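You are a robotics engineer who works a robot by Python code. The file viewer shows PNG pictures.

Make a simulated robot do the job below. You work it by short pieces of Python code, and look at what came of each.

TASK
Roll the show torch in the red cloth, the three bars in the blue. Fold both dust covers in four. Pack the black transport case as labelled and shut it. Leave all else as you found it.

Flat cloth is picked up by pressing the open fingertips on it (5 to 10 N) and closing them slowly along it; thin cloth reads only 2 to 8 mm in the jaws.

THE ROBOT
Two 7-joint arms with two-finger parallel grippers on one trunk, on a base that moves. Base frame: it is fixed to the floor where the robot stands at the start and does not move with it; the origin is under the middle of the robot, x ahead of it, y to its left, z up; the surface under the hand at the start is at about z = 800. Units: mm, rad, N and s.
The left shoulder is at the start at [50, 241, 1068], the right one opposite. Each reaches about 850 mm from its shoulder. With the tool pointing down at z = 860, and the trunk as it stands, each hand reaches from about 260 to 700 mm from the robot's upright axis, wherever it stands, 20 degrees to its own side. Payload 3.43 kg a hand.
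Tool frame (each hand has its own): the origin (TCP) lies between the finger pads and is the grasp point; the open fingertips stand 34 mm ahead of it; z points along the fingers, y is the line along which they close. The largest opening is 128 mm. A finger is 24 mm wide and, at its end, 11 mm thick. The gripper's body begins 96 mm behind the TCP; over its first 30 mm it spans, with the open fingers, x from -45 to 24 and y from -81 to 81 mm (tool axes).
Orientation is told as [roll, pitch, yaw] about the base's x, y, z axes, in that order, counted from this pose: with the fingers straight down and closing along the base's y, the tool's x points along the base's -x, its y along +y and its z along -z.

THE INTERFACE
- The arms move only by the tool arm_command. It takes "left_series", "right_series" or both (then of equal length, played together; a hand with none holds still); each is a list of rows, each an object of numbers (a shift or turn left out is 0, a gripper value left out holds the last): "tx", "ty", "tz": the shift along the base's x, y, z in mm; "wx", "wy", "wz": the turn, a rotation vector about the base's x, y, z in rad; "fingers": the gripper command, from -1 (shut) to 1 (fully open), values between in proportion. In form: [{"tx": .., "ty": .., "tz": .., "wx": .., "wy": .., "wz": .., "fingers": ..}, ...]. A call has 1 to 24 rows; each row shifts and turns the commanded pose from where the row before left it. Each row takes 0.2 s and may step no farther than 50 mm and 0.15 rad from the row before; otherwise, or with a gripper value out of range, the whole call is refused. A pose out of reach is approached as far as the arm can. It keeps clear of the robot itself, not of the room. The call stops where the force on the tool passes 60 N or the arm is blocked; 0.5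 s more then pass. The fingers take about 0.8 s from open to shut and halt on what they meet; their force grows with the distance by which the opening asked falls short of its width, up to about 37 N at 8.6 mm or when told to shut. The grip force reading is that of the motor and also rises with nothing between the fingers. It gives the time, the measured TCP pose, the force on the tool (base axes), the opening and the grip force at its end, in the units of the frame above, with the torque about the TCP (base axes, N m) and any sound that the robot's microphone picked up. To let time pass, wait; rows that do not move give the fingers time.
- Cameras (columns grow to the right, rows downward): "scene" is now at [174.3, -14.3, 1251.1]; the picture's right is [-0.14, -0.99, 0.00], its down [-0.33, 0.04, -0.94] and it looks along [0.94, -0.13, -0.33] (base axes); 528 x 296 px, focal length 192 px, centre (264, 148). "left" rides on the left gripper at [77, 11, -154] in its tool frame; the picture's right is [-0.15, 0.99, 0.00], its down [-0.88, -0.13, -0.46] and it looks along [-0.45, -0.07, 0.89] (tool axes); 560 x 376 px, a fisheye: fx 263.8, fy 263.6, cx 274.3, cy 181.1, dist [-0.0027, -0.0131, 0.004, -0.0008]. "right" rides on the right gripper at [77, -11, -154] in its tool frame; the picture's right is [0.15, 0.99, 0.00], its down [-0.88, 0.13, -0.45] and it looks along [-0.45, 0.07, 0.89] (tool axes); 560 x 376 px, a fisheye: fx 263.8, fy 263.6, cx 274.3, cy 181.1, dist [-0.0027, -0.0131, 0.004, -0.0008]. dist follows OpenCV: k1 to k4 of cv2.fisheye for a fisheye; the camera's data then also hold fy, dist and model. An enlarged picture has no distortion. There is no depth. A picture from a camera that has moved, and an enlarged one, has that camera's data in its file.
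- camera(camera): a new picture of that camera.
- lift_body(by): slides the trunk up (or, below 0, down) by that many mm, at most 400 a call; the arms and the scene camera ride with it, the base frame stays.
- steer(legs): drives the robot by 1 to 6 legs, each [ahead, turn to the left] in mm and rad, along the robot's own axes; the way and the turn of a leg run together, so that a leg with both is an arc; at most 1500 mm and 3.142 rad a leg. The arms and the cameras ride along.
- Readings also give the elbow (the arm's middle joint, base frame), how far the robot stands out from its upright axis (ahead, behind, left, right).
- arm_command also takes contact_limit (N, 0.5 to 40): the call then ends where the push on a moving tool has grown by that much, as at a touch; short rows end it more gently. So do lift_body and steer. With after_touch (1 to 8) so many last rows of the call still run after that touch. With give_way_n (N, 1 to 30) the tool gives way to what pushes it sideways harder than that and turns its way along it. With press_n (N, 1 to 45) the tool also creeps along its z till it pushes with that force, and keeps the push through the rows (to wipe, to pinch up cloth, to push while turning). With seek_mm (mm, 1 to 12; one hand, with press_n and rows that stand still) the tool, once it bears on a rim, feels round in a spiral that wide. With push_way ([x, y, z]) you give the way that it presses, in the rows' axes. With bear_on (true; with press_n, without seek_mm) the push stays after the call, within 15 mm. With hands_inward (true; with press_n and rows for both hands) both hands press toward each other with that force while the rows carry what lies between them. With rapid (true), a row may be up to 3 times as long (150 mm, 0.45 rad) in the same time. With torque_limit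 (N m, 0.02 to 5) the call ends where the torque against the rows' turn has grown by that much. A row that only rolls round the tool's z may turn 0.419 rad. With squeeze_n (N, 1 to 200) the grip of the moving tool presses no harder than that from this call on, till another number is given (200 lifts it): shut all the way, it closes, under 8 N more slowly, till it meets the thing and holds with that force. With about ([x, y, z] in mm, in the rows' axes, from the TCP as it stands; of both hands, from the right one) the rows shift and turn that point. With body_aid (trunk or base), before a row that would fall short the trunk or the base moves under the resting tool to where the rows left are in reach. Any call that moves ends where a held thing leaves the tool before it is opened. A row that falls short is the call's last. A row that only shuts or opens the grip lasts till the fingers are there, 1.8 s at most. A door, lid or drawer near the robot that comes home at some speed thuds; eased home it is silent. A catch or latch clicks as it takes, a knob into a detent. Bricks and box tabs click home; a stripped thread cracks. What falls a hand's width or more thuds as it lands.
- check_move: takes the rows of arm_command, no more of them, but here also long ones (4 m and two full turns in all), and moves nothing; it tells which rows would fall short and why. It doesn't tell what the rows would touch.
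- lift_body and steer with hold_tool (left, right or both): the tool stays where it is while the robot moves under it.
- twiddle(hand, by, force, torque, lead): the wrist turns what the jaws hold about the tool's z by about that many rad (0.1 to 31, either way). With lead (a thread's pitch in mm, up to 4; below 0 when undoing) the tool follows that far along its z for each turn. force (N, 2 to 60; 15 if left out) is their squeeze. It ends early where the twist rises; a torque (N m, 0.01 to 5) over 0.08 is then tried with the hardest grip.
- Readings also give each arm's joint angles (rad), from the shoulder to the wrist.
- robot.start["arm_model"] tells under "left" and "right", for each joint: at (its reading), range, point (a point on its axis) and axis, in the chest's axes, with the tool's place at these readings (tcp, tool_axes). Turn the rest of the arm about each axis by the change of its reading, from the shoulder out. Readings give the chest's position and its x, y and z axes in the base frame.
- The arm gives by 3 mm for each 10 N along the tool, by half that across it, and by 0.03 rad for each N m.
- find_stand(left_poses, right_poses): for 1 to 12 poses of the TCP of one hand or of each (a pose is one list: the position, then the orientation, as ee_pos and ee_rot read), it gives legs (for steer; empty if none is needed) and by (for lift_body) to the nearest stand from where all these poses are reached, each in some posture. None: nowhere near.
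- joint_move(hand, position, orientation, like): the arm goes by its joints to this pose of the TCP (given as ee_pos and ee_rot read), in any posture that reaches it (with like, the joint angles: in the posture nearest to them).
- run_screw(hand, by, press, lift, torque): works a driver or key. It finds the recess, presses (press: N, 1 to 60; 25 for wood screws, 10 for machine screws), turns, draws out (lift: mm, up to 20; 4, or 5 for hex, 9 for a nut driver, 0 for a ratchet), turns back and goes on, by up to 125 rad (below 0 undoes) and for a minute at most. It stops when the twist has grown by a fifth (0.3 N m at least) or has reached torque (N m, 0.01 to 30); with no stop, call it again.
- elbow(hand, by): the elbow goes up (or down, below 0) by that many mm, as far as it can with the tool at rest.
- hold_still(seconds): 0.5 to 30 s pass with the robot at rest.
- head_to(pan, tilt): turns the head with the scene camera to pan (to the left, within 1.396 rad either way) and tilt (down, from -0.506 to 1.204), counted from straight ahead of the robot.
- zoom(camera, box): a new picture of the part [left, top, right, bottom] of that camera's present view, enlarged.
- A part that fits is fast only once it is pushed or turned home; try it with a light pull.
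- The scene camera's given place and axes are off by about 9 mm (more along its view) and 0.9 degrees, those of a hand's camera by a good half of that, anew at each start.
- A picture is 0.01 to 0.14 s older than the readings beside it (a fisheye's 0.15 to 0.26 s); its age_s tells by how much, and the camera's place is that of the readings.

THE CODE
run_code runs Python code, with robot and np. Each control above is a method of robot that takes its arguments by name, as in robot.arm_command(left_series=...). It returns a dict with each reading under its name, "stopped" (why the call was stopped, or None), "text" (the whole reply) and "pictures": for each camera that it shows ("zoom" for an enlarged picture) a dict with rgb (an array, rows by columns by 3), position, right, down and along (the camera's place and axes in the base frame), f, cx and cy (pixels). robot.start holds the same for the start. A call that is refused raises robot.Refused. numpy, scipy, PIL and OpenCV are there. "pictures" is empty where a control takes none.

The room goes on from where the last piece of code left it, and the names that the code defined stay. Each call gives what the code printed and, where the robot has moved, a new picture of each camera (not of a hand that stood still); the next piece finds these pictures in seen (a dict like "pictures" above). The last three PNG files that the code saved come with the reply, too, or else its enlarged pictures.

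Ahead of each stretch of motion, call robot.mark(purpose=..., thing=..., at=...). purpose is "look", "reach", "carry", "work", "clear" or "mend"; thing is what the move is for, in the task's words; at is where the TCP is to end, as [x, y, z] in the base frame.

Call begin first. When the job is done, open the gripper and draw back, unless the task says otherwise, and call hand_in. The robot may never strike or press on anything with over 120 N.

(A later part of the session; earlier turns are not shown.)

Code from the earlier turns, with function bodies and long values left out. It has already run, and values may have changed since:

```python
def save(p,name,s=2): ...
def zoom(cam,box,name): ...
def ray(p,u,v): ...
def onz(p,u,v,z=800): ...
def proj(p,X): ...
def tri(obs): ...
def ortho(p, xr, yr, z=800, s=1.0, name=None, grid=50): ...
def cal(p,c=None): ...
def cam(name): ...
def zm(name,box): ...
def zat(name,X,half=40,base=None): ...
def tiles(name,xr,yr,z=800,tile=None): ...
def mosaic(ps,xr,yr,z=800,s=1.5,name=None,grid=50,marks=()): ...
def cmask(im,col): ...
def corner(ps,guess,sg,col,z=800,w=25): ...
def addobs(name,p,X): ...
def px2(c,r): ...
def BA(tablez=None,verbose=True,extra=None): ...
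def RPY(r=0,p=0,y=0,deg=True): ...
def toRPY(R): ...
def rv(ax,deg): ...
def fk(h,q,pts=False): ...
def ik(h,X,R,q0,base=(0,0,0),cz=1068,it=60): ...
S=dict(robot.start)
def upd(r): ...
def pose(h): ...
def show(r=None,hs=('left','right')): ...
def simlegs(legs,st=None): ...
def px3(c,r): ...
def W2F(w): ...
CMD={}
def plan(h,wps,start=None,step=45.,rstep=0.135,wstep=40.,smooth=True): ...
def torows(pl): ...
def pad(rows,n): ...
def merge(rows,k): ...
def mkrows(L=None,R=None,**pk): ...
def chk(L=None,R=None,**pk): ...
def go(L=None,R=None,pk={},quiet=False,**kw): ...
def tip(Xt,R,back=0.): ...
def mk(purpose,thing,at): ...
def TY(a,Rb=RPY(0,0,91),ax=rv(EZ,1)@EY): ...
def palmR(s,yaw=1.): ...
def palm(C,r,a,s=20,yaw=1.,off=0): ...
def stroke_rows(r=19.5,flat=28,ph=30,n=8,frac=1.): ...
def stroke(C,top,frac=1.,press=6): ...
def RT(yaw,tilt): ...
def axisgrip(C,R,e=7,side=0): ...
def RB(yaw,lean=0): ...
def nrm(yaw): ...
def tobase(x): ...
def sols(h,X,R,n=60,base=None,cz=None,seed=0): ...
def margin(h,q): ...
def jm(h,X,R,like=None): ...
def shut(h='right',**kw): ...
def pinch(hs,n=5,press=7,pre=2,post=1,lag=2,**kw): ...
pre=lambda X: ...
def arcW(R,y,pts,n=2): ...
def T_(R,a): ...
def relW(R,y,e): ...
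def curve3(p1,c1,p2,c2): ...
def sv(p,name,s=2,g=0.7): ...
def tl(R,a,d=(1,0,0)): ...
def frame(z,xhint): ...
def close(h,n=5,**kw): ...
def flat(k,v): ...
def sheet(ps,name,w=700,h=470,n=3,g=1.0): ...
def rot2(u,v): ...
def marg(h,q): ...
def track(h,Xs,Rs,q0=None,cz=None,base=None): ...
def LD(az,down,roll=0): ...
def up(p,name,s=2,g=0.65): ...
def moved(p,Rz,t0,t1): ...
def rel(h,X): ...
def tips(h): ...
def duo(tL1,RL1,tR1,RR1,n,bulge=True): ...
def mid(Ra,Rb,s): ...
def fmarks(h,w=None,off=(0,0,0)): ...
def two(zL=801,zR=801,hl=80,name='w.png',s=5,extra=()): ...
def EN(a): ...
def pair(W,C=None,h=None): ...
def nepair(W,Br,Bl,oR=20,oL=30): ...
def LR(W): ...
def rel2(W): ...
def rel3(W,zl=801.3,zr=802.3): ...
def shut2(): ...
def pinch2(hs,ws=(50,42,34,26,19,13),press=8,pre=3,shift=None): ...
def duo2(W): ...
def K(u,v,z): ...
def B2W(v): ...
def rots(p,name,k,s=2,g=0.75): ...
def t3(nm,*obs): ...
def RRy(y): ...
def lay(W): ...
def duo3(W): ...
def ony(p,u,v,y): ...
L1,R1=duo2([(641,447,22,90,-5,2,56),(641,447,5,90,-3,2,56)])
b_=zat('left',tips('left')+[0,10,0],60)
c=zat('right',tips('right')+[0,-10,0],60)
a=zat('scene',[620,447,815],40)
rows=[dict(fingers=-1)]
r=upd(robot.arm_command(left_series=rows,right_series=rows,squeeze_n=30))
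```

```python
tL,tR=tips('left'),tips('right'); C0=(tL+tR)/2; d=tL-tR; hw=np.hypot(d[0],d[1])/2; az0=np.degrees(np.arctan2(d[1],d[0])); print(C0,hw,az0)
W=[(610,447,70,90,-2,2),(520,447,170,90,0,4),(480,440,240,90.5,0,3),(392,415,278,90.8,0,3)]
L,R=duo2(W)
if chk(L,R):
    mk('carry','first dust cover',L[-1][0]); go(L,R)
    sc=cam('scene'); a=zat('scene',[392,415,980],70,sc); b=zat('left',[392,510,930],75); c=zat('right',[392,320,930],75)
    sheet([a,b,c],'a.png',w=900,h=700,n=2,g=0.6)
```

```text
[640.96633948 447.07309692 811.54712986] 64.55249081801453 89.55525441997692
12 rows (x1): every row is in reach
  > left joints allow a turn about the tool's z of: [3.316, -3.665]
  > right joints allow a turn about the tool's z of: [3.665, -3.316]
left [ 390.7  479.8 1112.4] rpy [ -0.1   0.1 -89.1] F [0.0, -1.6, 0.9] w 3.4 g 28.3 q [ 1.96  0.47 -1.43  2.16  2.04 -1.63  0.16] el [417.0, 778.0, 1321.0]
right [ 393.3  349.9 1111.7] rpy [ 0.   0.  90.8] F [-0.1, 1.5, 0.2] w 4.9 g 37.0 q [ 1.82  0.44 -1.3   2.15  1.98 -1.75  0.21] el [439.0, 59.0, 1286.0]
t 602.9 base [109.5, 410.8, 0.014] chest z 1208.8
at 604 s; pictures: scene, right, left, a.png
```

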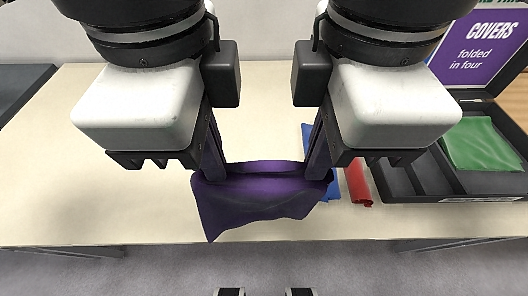

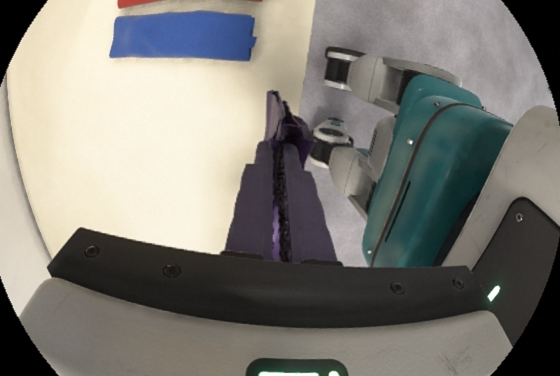

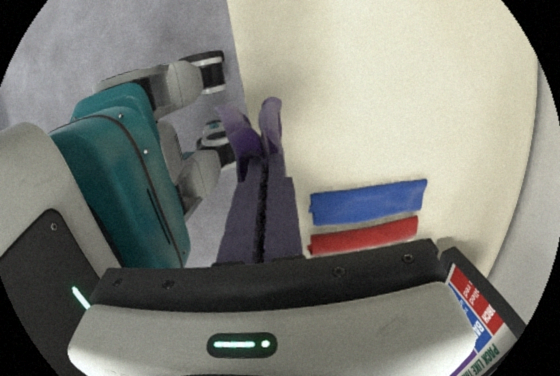

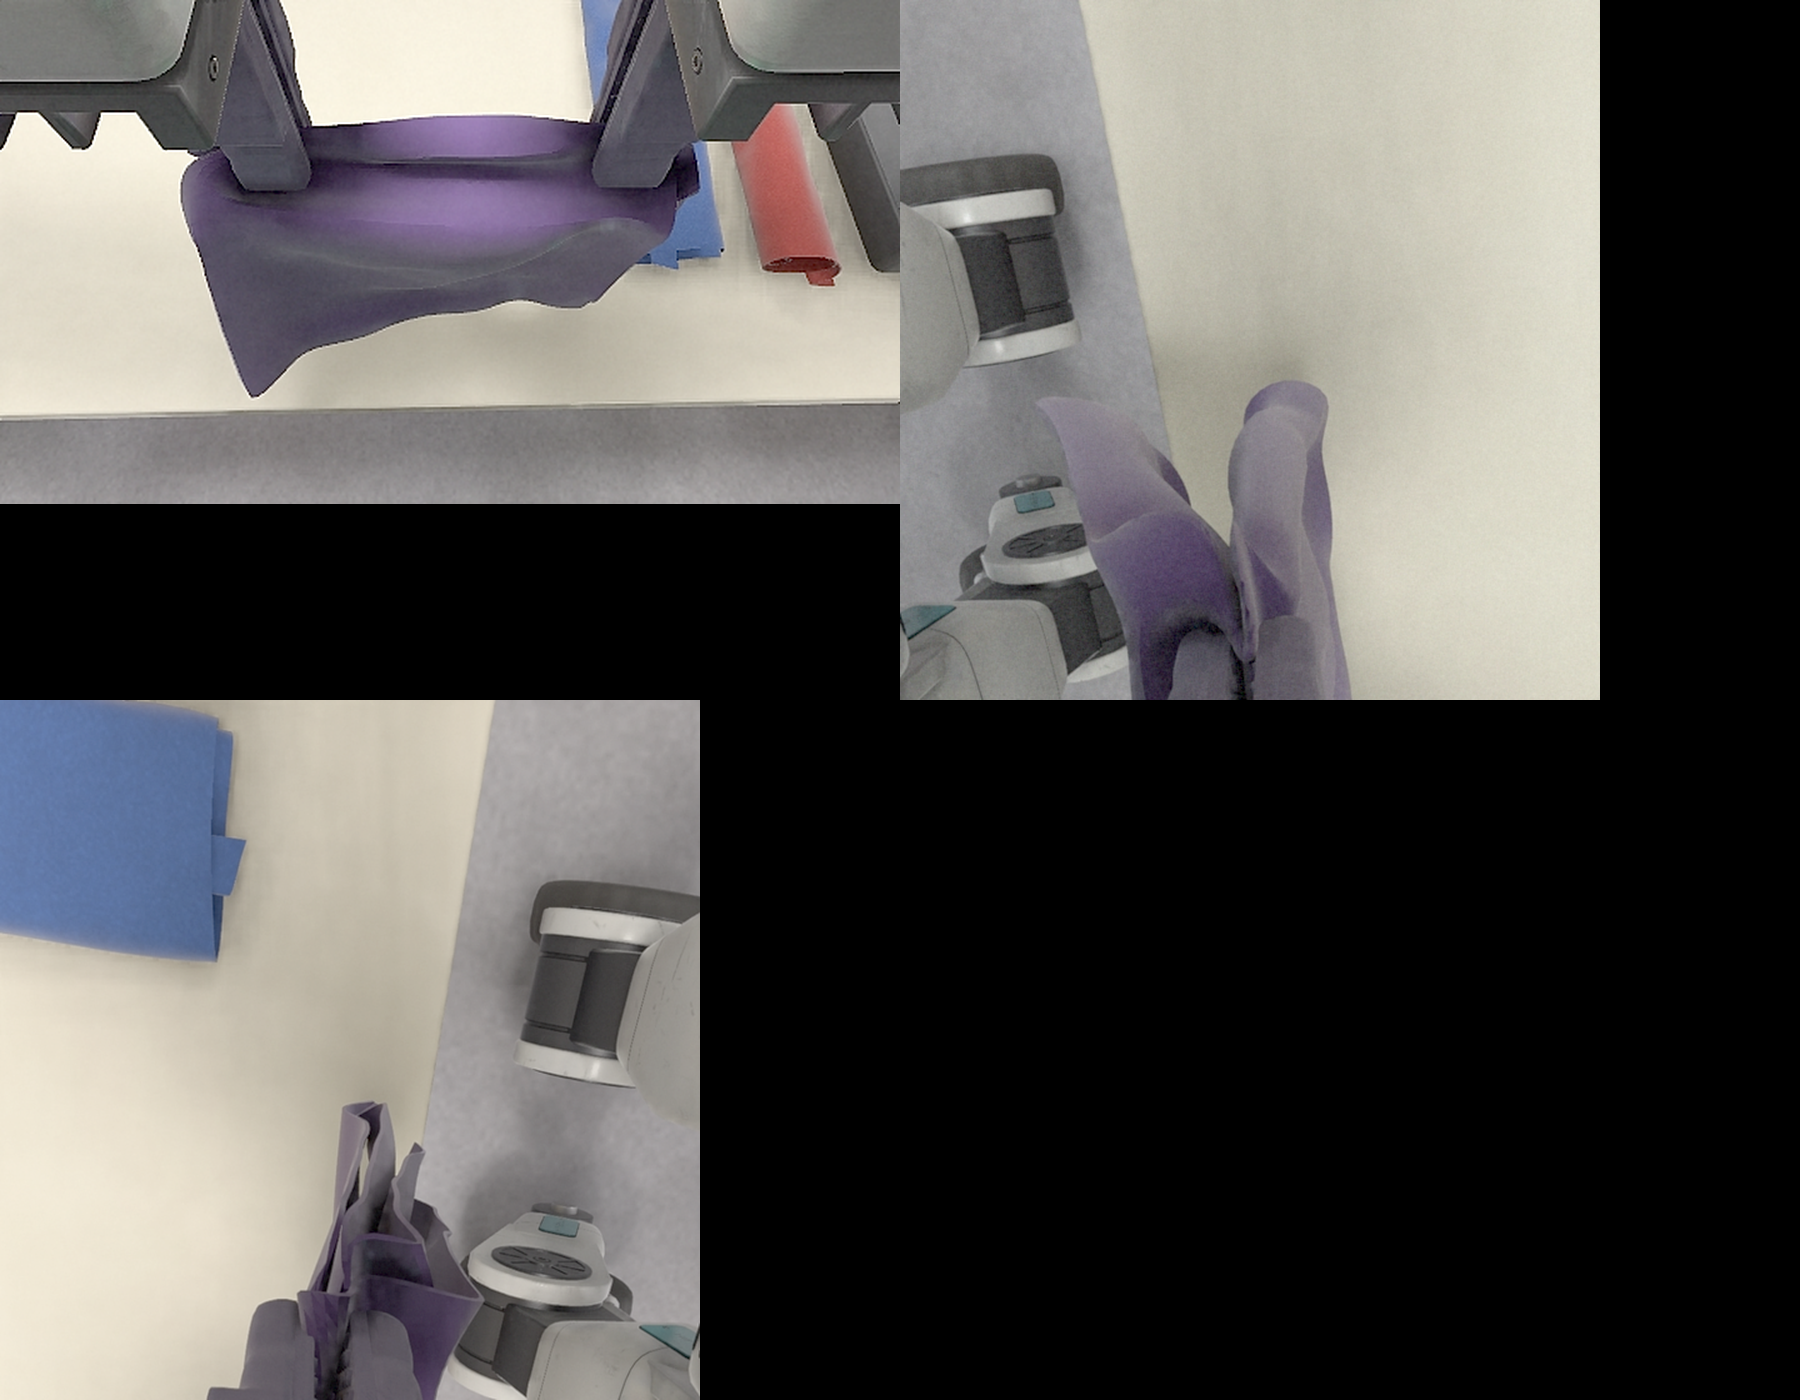

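```python
legs=[[-250,-1.585],[605,0]]; print(simlegs(legs))
mk('carry','first dust cover',[405,-160,1112])
r=upd(robot.steer(legs=legs)); b=S['robot x, y, heading']; print(b, r['stopped'])
d=0.03-b[2]; Rr_=(125-b[0])/(np.sin(0.03)-np.sin(b[2])); legs=[[abs(Rr_*d),d]]; print(legs,simlegs(legs))
if not r['stopped'] and abs(simlegs(legs)[1]+215)<50:
    r=upd(robot.steer(legs=legs)); show(r)
    t=(tips('left')+tips('right'))/2
    sc=cam('scene'); a=zat('scene',t+[0,0,-130],60,sc); b_=zat('left',t+[0,95,-150],60); c=zat('right',t+[0,-95,-150],60)
    sheet([a,b_,c],'a.png',w=1056,h=700,n=2,g=0.55)
```

```text
[-50.5600554  -36.45461288  -1.571     ]
[-40.0, -38.8, -1.562] None
[[np.float64(255.0398198674857), 1.592]] [ 1.25000000e+02 -1.97519646e+02  3.00000000e-02]
  > cut short: leg 1
left [ 402.2 -119.1 1111. ] rpy [ -0.2  -0.1 -88. ] F [-0.4, -0.5, -0.3] w 3.4 g 28.1 q [ 1.96  0.47 -1.43  2.16  2.04 -1.63  0.16] el [422.0, 180.0, 1319.0]
right [ 407.5 -248.5 1112.2] rpy [-0.1 -0.2 92.1] F [-0.9, 1.1, -0.4] w 4.6 g 37.0 q [ 1.82  0.44 -1.3   2.15  1.97 -1.75  0.2 ] el [459.0, -538.0, 1286.0]
t 615.4 base [115.6, -195.7, 0.031] chest z 1208.8
at 616 s; pictures: scene, right, left
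```

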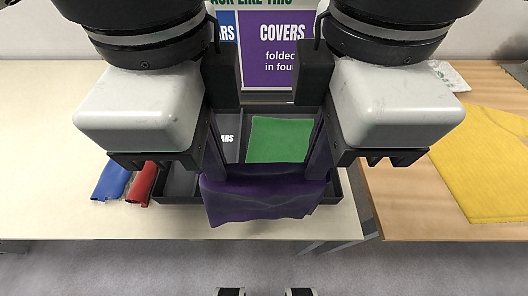

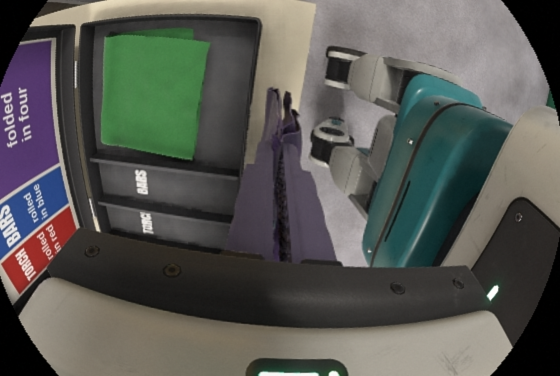

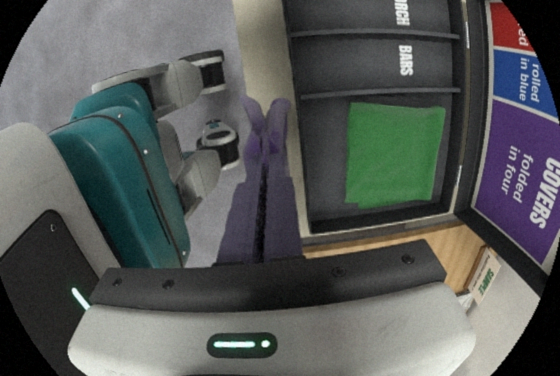

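```python
t=(tips('left')+tips('right'))/2; print(t)
a=zm('scene',[185,160,345,250]); b_=zm('left',[215,75,315,175]); c=zm('right',[235,70,335,170])
sv(a,'a.png',s=2,g=0.5); sv(b_,'b.png',s=2,g=0.5); sv(c,'c.png',s=2,g=0.5)
```

```text
[ 404.81535589 -183.78414773 1077.6002805 ]
at 617 s; pictures: a.png, b.png, c.png
```

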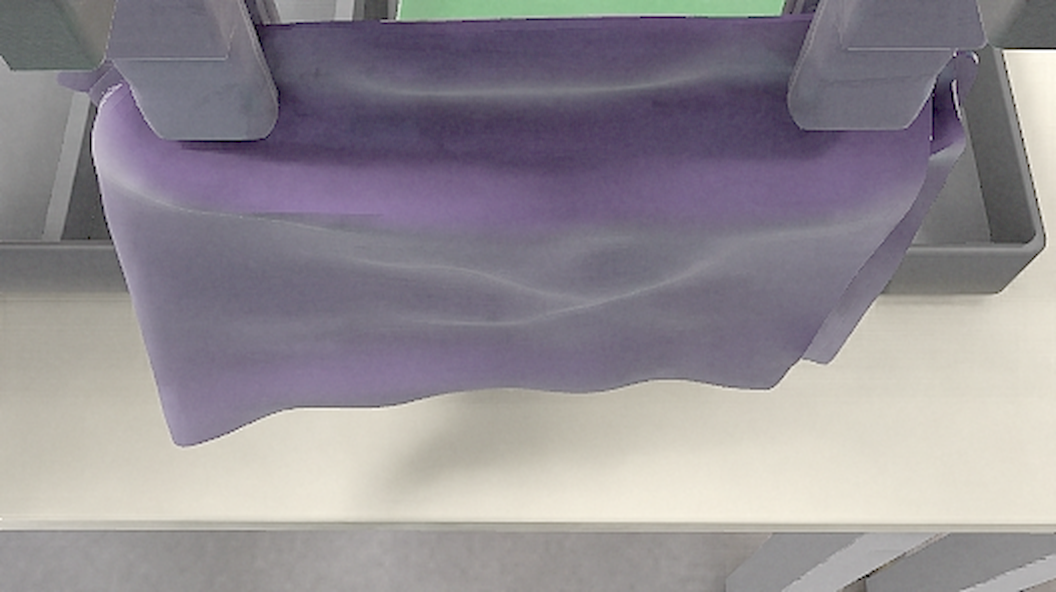

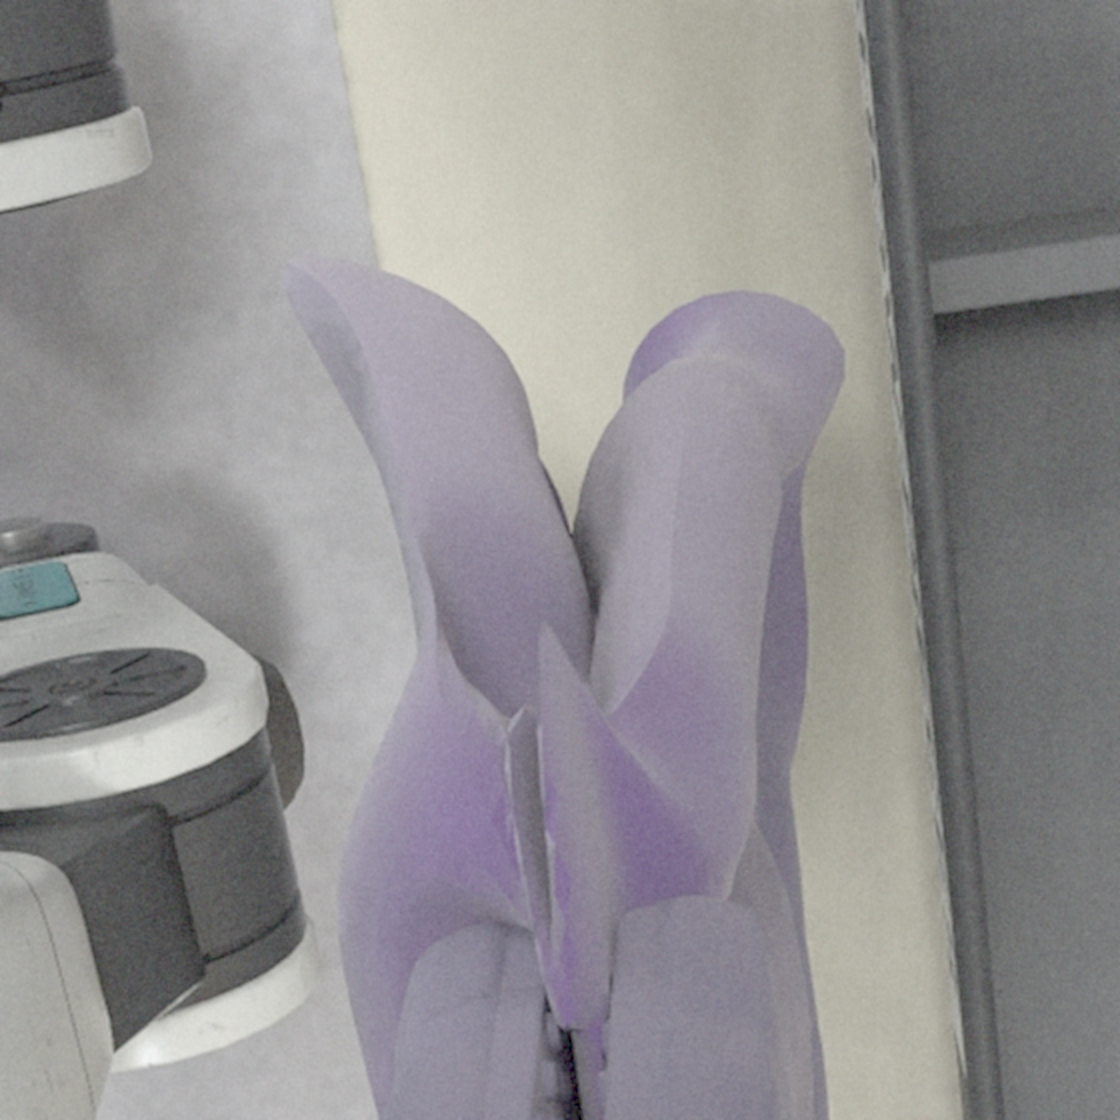

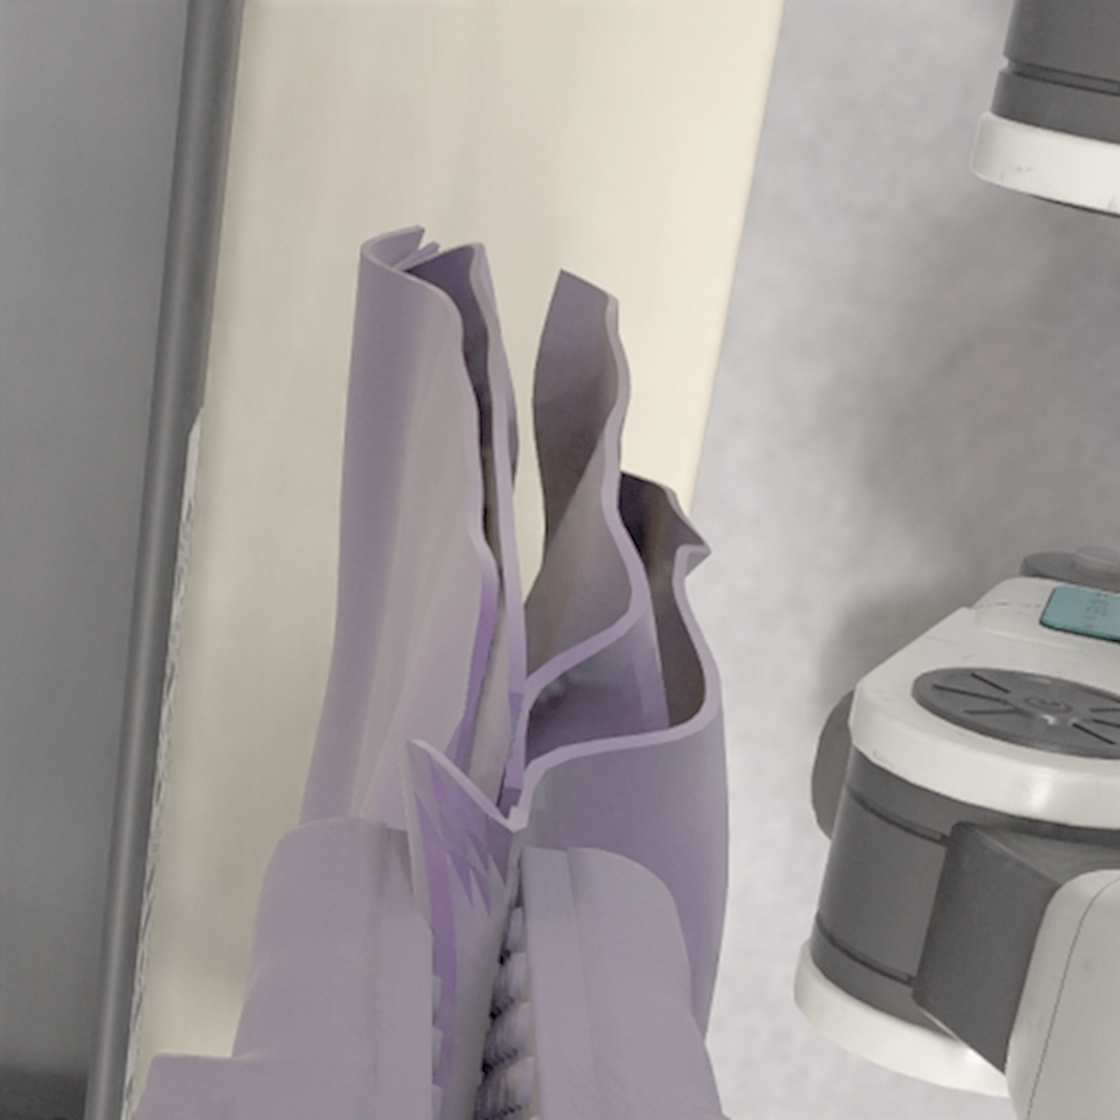

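```python
ca,cb,cc=cal(a),cal(b_),cal(c); T0=t.copy(); V0=(cb,cc)
print('near outer R',tri([(ca,385,194),(cc,311,236)]),'near inner R',tri([(ca,413,181.5),(cc,281,135.5)]),'near L',tri([(ca,91,222.5),(cb,144,134)]))
W=[(450,-215,275,91.3,-12,3),(478,-234,255,91.5,-24,3)]
L,R=duo2(W)
if chk(L,R):
    mk('carry','first dust cover',L[-1][0]); go(L,R)
    t=(tips('left')+tips('right'))/2; print(t)
    b_=zat('left',t+[0,70,-130],58); c=zat('right',t+[0,-70,-130],58); a=zat('scene',t+[0,0,-130],50)
    sv(a,'a.png',s=2,g=0.5); sv(b_,'b.png',s=2,g=0.5); sv(c,'c.png',s=2,g=0.5)
```

```text
near outer R (array([ 386.71221659, -257.38117457,  912.07032042]), [1.4, 1.4]) near inner R (array([ 398.02096306, -278.12835693,  899.55937255]), [1.3, 1.3]) near L (array([362.69160266, -81.33714227, 915.76497111]), [0.4, 0.4])
6 rows (x1): every row is in reach
  > left joints allow a turn about the tool's z of: [2.793, -3.665]
  > right joints allow a turn about the tool's z of: [3.84, -2.618]
left [ 489.9 -169.2 1085.7] rpy [-23.9  -0.1 -88.3] F [-1.1, 0.8, -0.8] w 3.4 g 28.5 q [ 1.75  0.22 -1.52  1.45  2.14 -1.8  -0.26] el [463.0, 106.0, 1265.0]
right [ 493.3 -297.7 1085.7] rpy [24.   0.  91.7] F [-1.7, -0.1, 0.5] w 4.6 g 37.5 q [ 1.78  0.52 -1.56  1.65  2.15 -1.84 -0.36] el [454.0, -561.0, 1267.0]
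t 618.7 base [115.7, -195.7, 0.031] chest z 1209.0
[ 477.80540615 -233.89506879 1054.62735705]
at 620 s; pictures: scene, right, left, a.png, b.png, c.png
```

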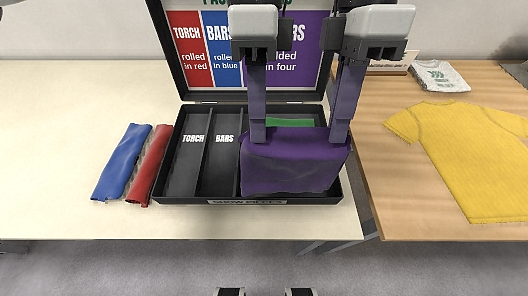

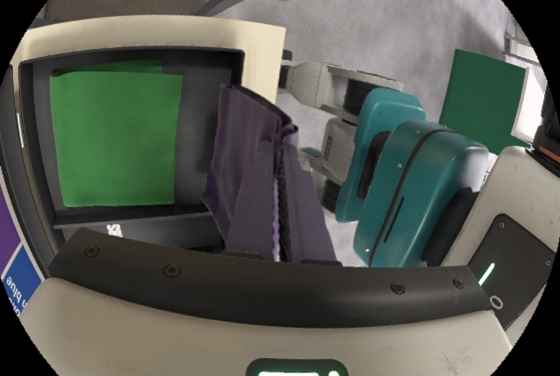

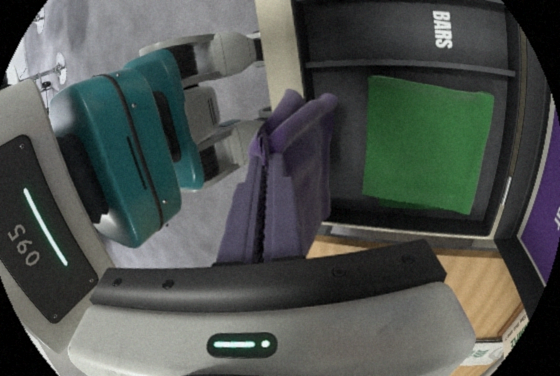

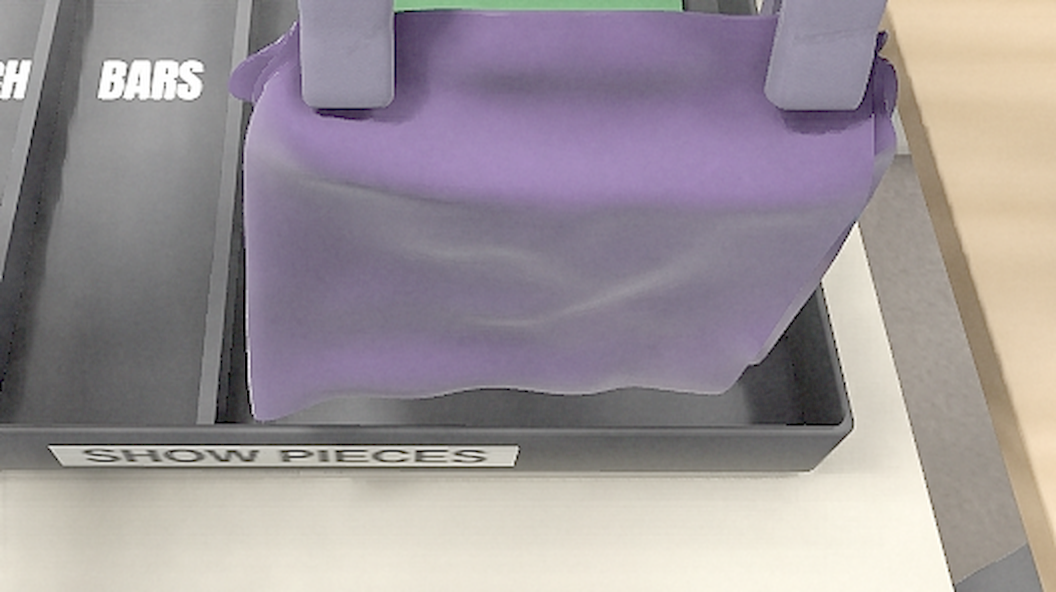

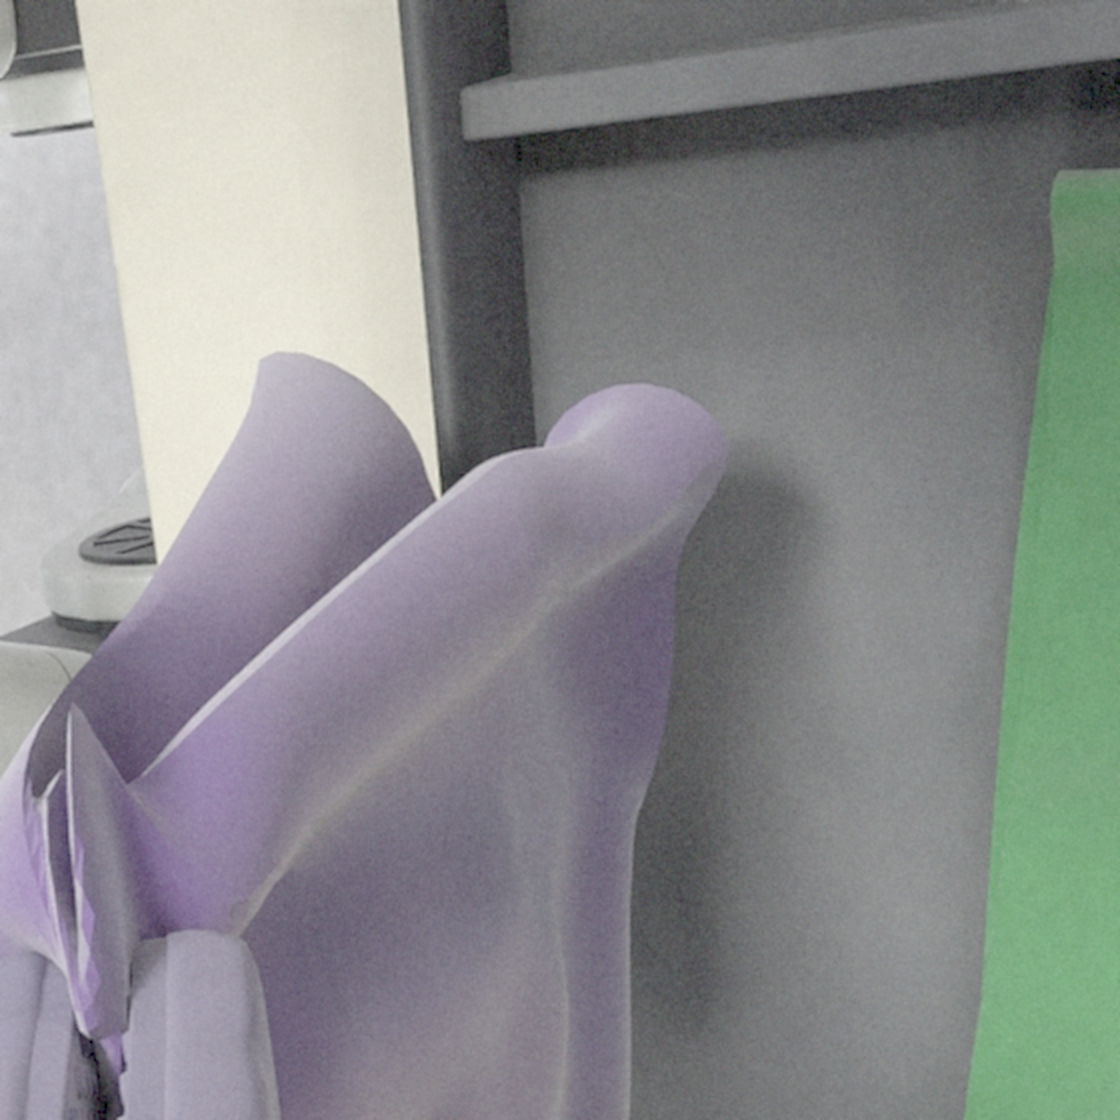

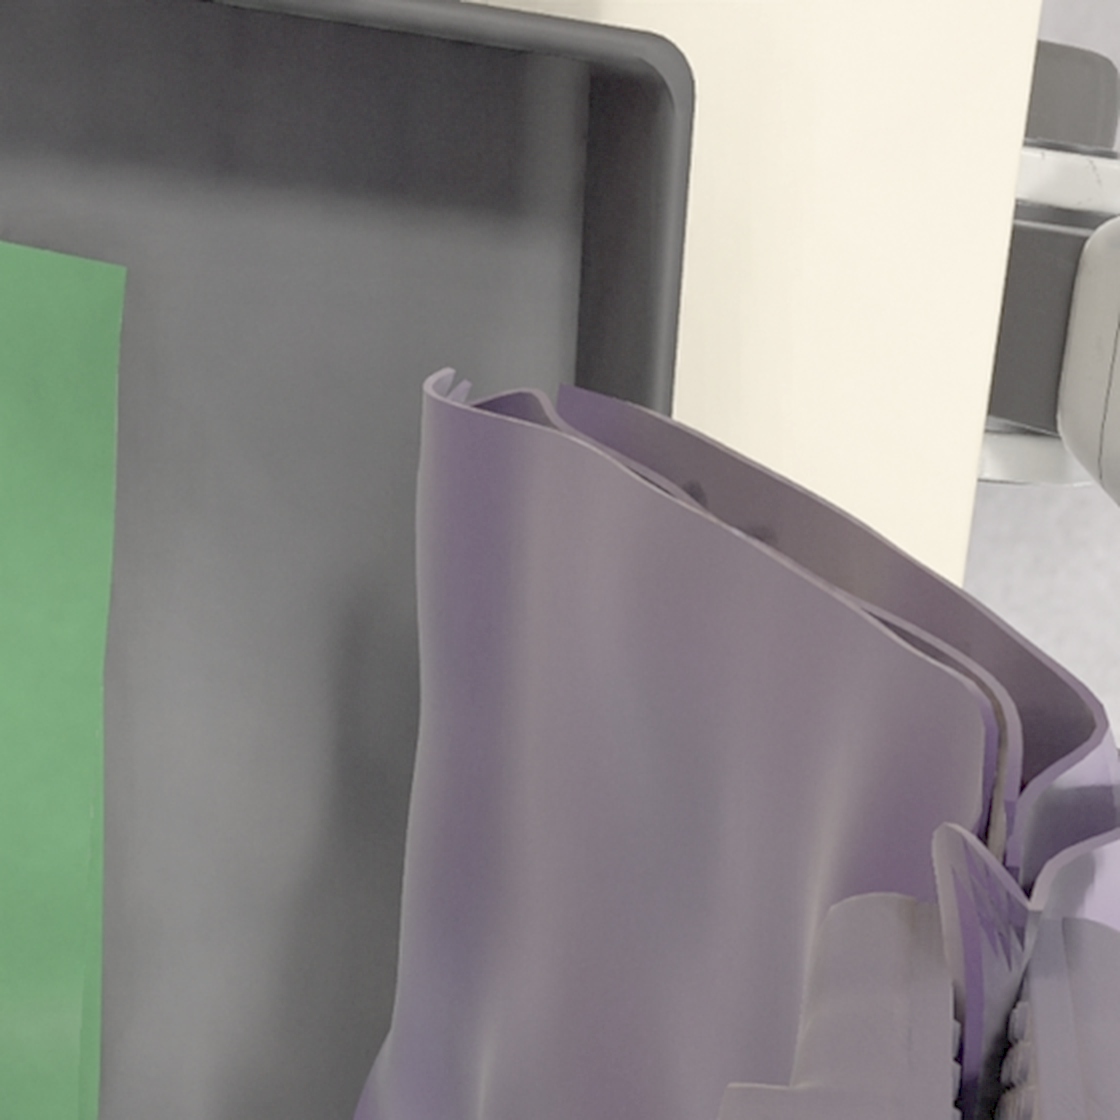

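```python
ca2,cb2,cc2=cal(a),cal(b_),cal(c)
p_in=tri([(ca2,379,182.5),(cc2,281,193)]); p_L=tri([(ca2,133,210),(cb2,131,179)]); print('near inner R',p_in,'near L',p_L)
for sh in (t-T0, p_in[0]-np.array([398.02,-278.13,899.56])):
    def shp(p): q=dict(p); q['position']=np.array(p['position'])+sh; return q
    print('shift',sh)
    print(' far R',tri([(shp(V0[1]),210,114),(cc2,224.5,185)]),' bend',tri([(shp(V0[1]),181,124),(cc2,212,192)]))
    print(' far L',tri([(shp(V0[0]),370,146),(cb2,320,191.5)]))
    print(' near inner R',tri([(shp(V0[1]),281,135.5),(cc2,281,193)]),' near L',tri([(shp(V0[0]),144,134),(cb2,131,179)]))
```

```text
near inner R (array([ 472.420714  , -330.06715587,  877.93630873]), [2.4, 2.4]) near L (array([ 433.32072948, -133.86745276,  900.09375192]), [2.4, 2.4])
shift [ 72.99005026 -50.11092106 -22.97292345]
 far R (array([ 490.52571327, -328.86612059,  877.92458536]), [0.5, 0.5])  bend (array([ 497.17808813, -327.77661651,  893.00628238]), [0.1, 0.1])
 far L (array([ 491.50361698, -137.25249636,  907.09390254]), [0.6, 0.6])
 near inner R (array([ 471.55112336, -326.79716574,  869.81824295]), [0.3, 0.3])  near L (array([ 438.76838601, -128.67117435,  915.32188496]), [0.5, 0.5])
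shift [ 74.400714   -51.93715587 -21.62369127]
 far R (array([ 492.00933321, -330.46693453,  884.55897368]), [1.4, 1.4])  bend (array([ 498.55300062, -329.39569471,  899.38941745]), [0.7, 0.7])
 far L (array([ 492.82341992, -137.36071534,  912.56846238]), [1.7, 1.7])
 near inner R (array([ 473.25237505, -328.3550091 ,  875.94690825]), [0.5, 0.5])  near L (array([ 440.56007619, -129.05675896,  919.60264968]), [0.5, 0.5])
at 620 s; pictures: none, as the robot has not moved
```

```python
W=[(480,-237,198,91.5,-15,2),(506,-237,162,91.5,-10,2),(578,-235,94,91.5,-5,4),(648,-233,50,91.5,-1,3),(679,-232,37,91.5,0,2)]
W3=[(684,-232,38,91.5,1,1,24),(698,-232,40,91.5,3,2,46),(697,-232,78,91.5,3,2,46)]
L,R=duo2(W); L3,R3=duo2(W3)
if chk(L+L3,R+R3):
    mk('carry','first dust cover',L[-1][0]); go(L,R)
    sc=cam('scene'); a=zat('scene',[600,-235,820],55,sc); b_=zat('left',[610,-140,820],100); c=zat('right',[610,-330,820],100)
    sheet([a,b_,c],'a.png',w=900,h=700,n=2,g=0.55)
```

```text
18 rows (x1): every row is in reach
  > left joints allow a turn about the tool's z of: [2.269, -3.665]
  > right joints allow a turn about the tool's z of: [3.665, -2.269]
left [ 677.3 -167.3  871.6] rpy [ -0.4   0.2 -88.6] F [-1.0, -0.5, 1.3] w 3.4 g 28.6 q [ 1.46  0.   -1.76  0.88  1.6  -1.36 -0.69] el [471.0, 40.0, 1171.0]
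right [ 680.2 -296.5  871. ] rpy [ 0.6 -0.2 91.4] F [-0.7, 0.0, 0.6] w 4.6 g 36.6 q [ 1.46  0.33 -1.72  1.15  1.56 -1.36 -0.74] el [477.0, -506.0, 1172.0]
t 624.2 base [115.6, -195.7, 0.031] chest z 1209.6
at 624 s; pictures: scene, right, left, a.png
```

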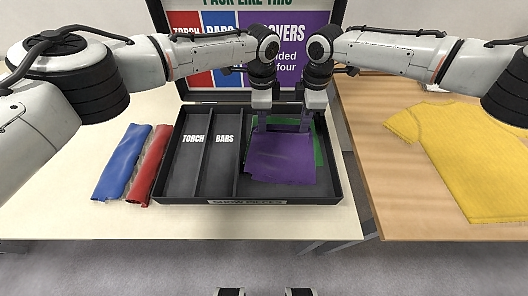

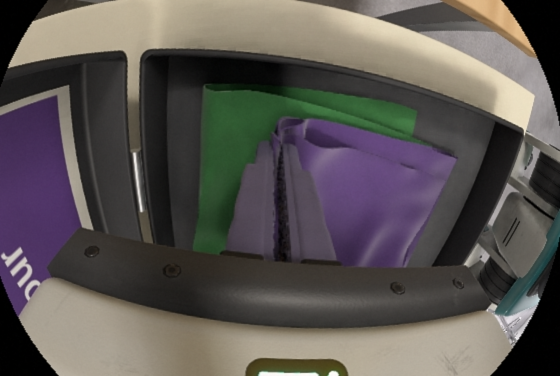

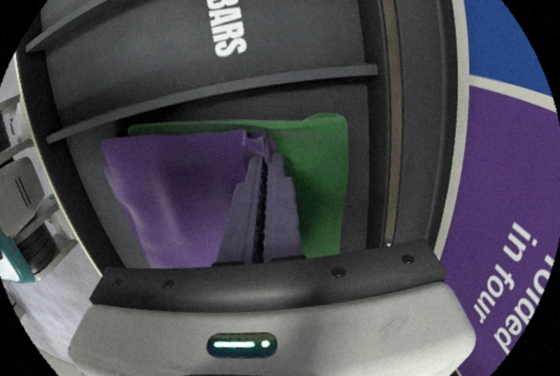

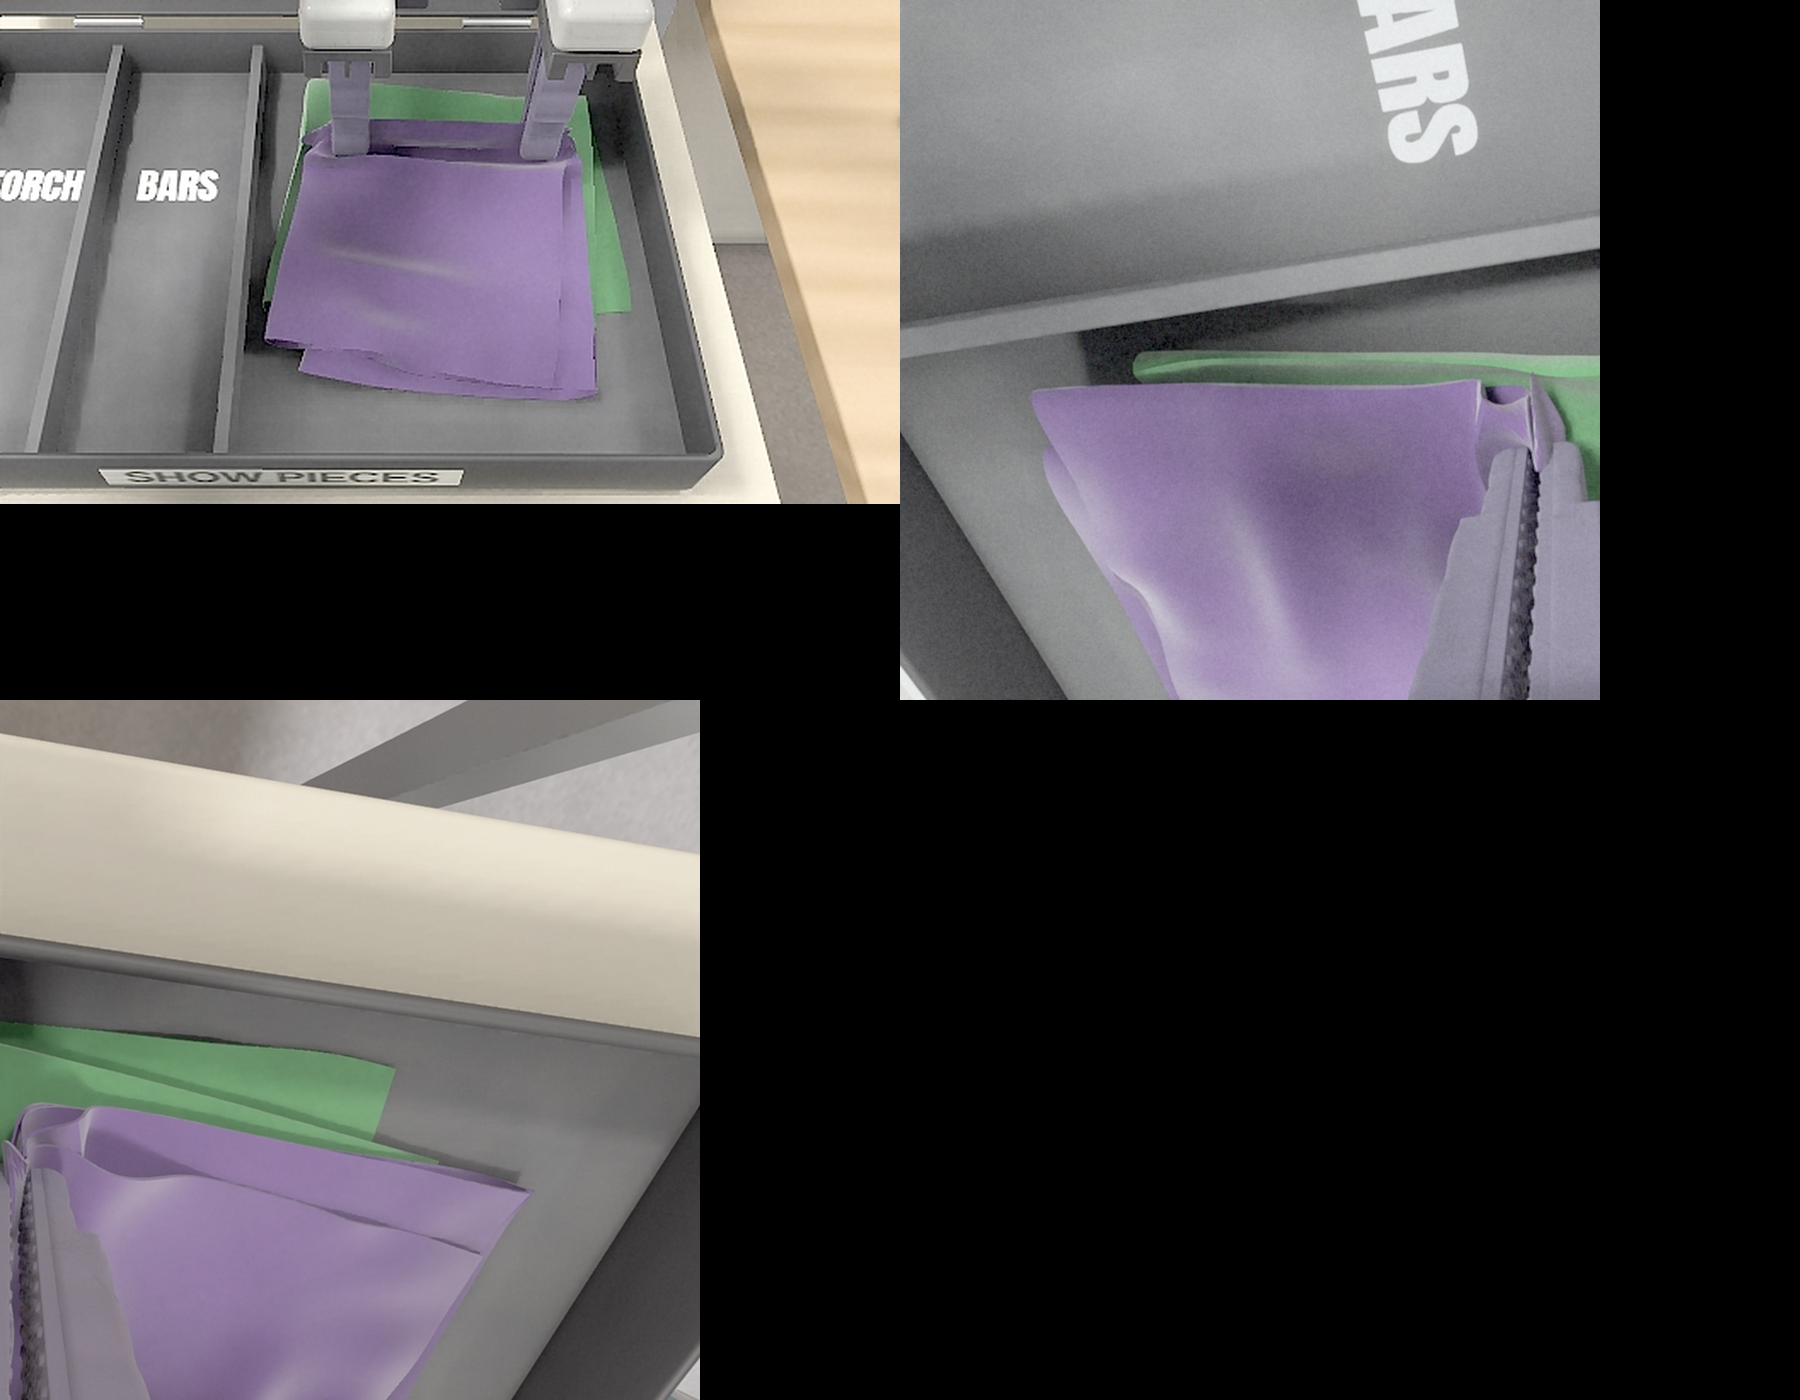

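```python
W3=[(688,-232,39,91.5,2,1,24),(708,-232,42,91.5,5,2,44),(712,-232,78,91.5,6,2,44),(650,-215,150,91,4,3,56)]
L,R=duo2(W3)
if chk(L,R):
    mk('clear','first dust cover',L[-1][0]); go(L,R)
    mosaic(tiles('scene',(420,800),(-400,-80),z=825),(420,800),(-400,-80),z=825,s=2.4,name='b.png')
    b_=zat('left',[660,-140,830],70); c=zat('right',[660,-330,830],70)
    sheet([b_,c],'a.png',w=900,h=900,n=2,g=0.55)
```

```text
8 rows (x1): every row is in reach
  > left joints allow a turn about the tool's z of: [2.443, -3.491]
  > right joints allow a turn about the tool's z of: [3.491, -2.443]
left [ 646.6 -150.1  983.8] rpy [  4.5  -0.2 -89. ] F [-0.2, 0.8, -1.1] w 55.9 g 0.1 q [ 1.69  0.21 -1.71  1.33  1.64 -1.45 -0.48] el [467.0, 104.0, 1242.0]
right [ 648.8 -280.   984.5] rpy [-4.8  0.  90.7] F [1.2, -0.6, -0.7] w 55.5 g 0.1 q [ 1.68  0.43 -1.69  1.48  1.6  -1.47 -0.5 ] el [469.0, -534.0, 1237.0]
t 626.3 base [115.6, -195.7, 0.031] chest z 1208.2
at 626 s; pictures: scene, right, left, b.png, a.png
```

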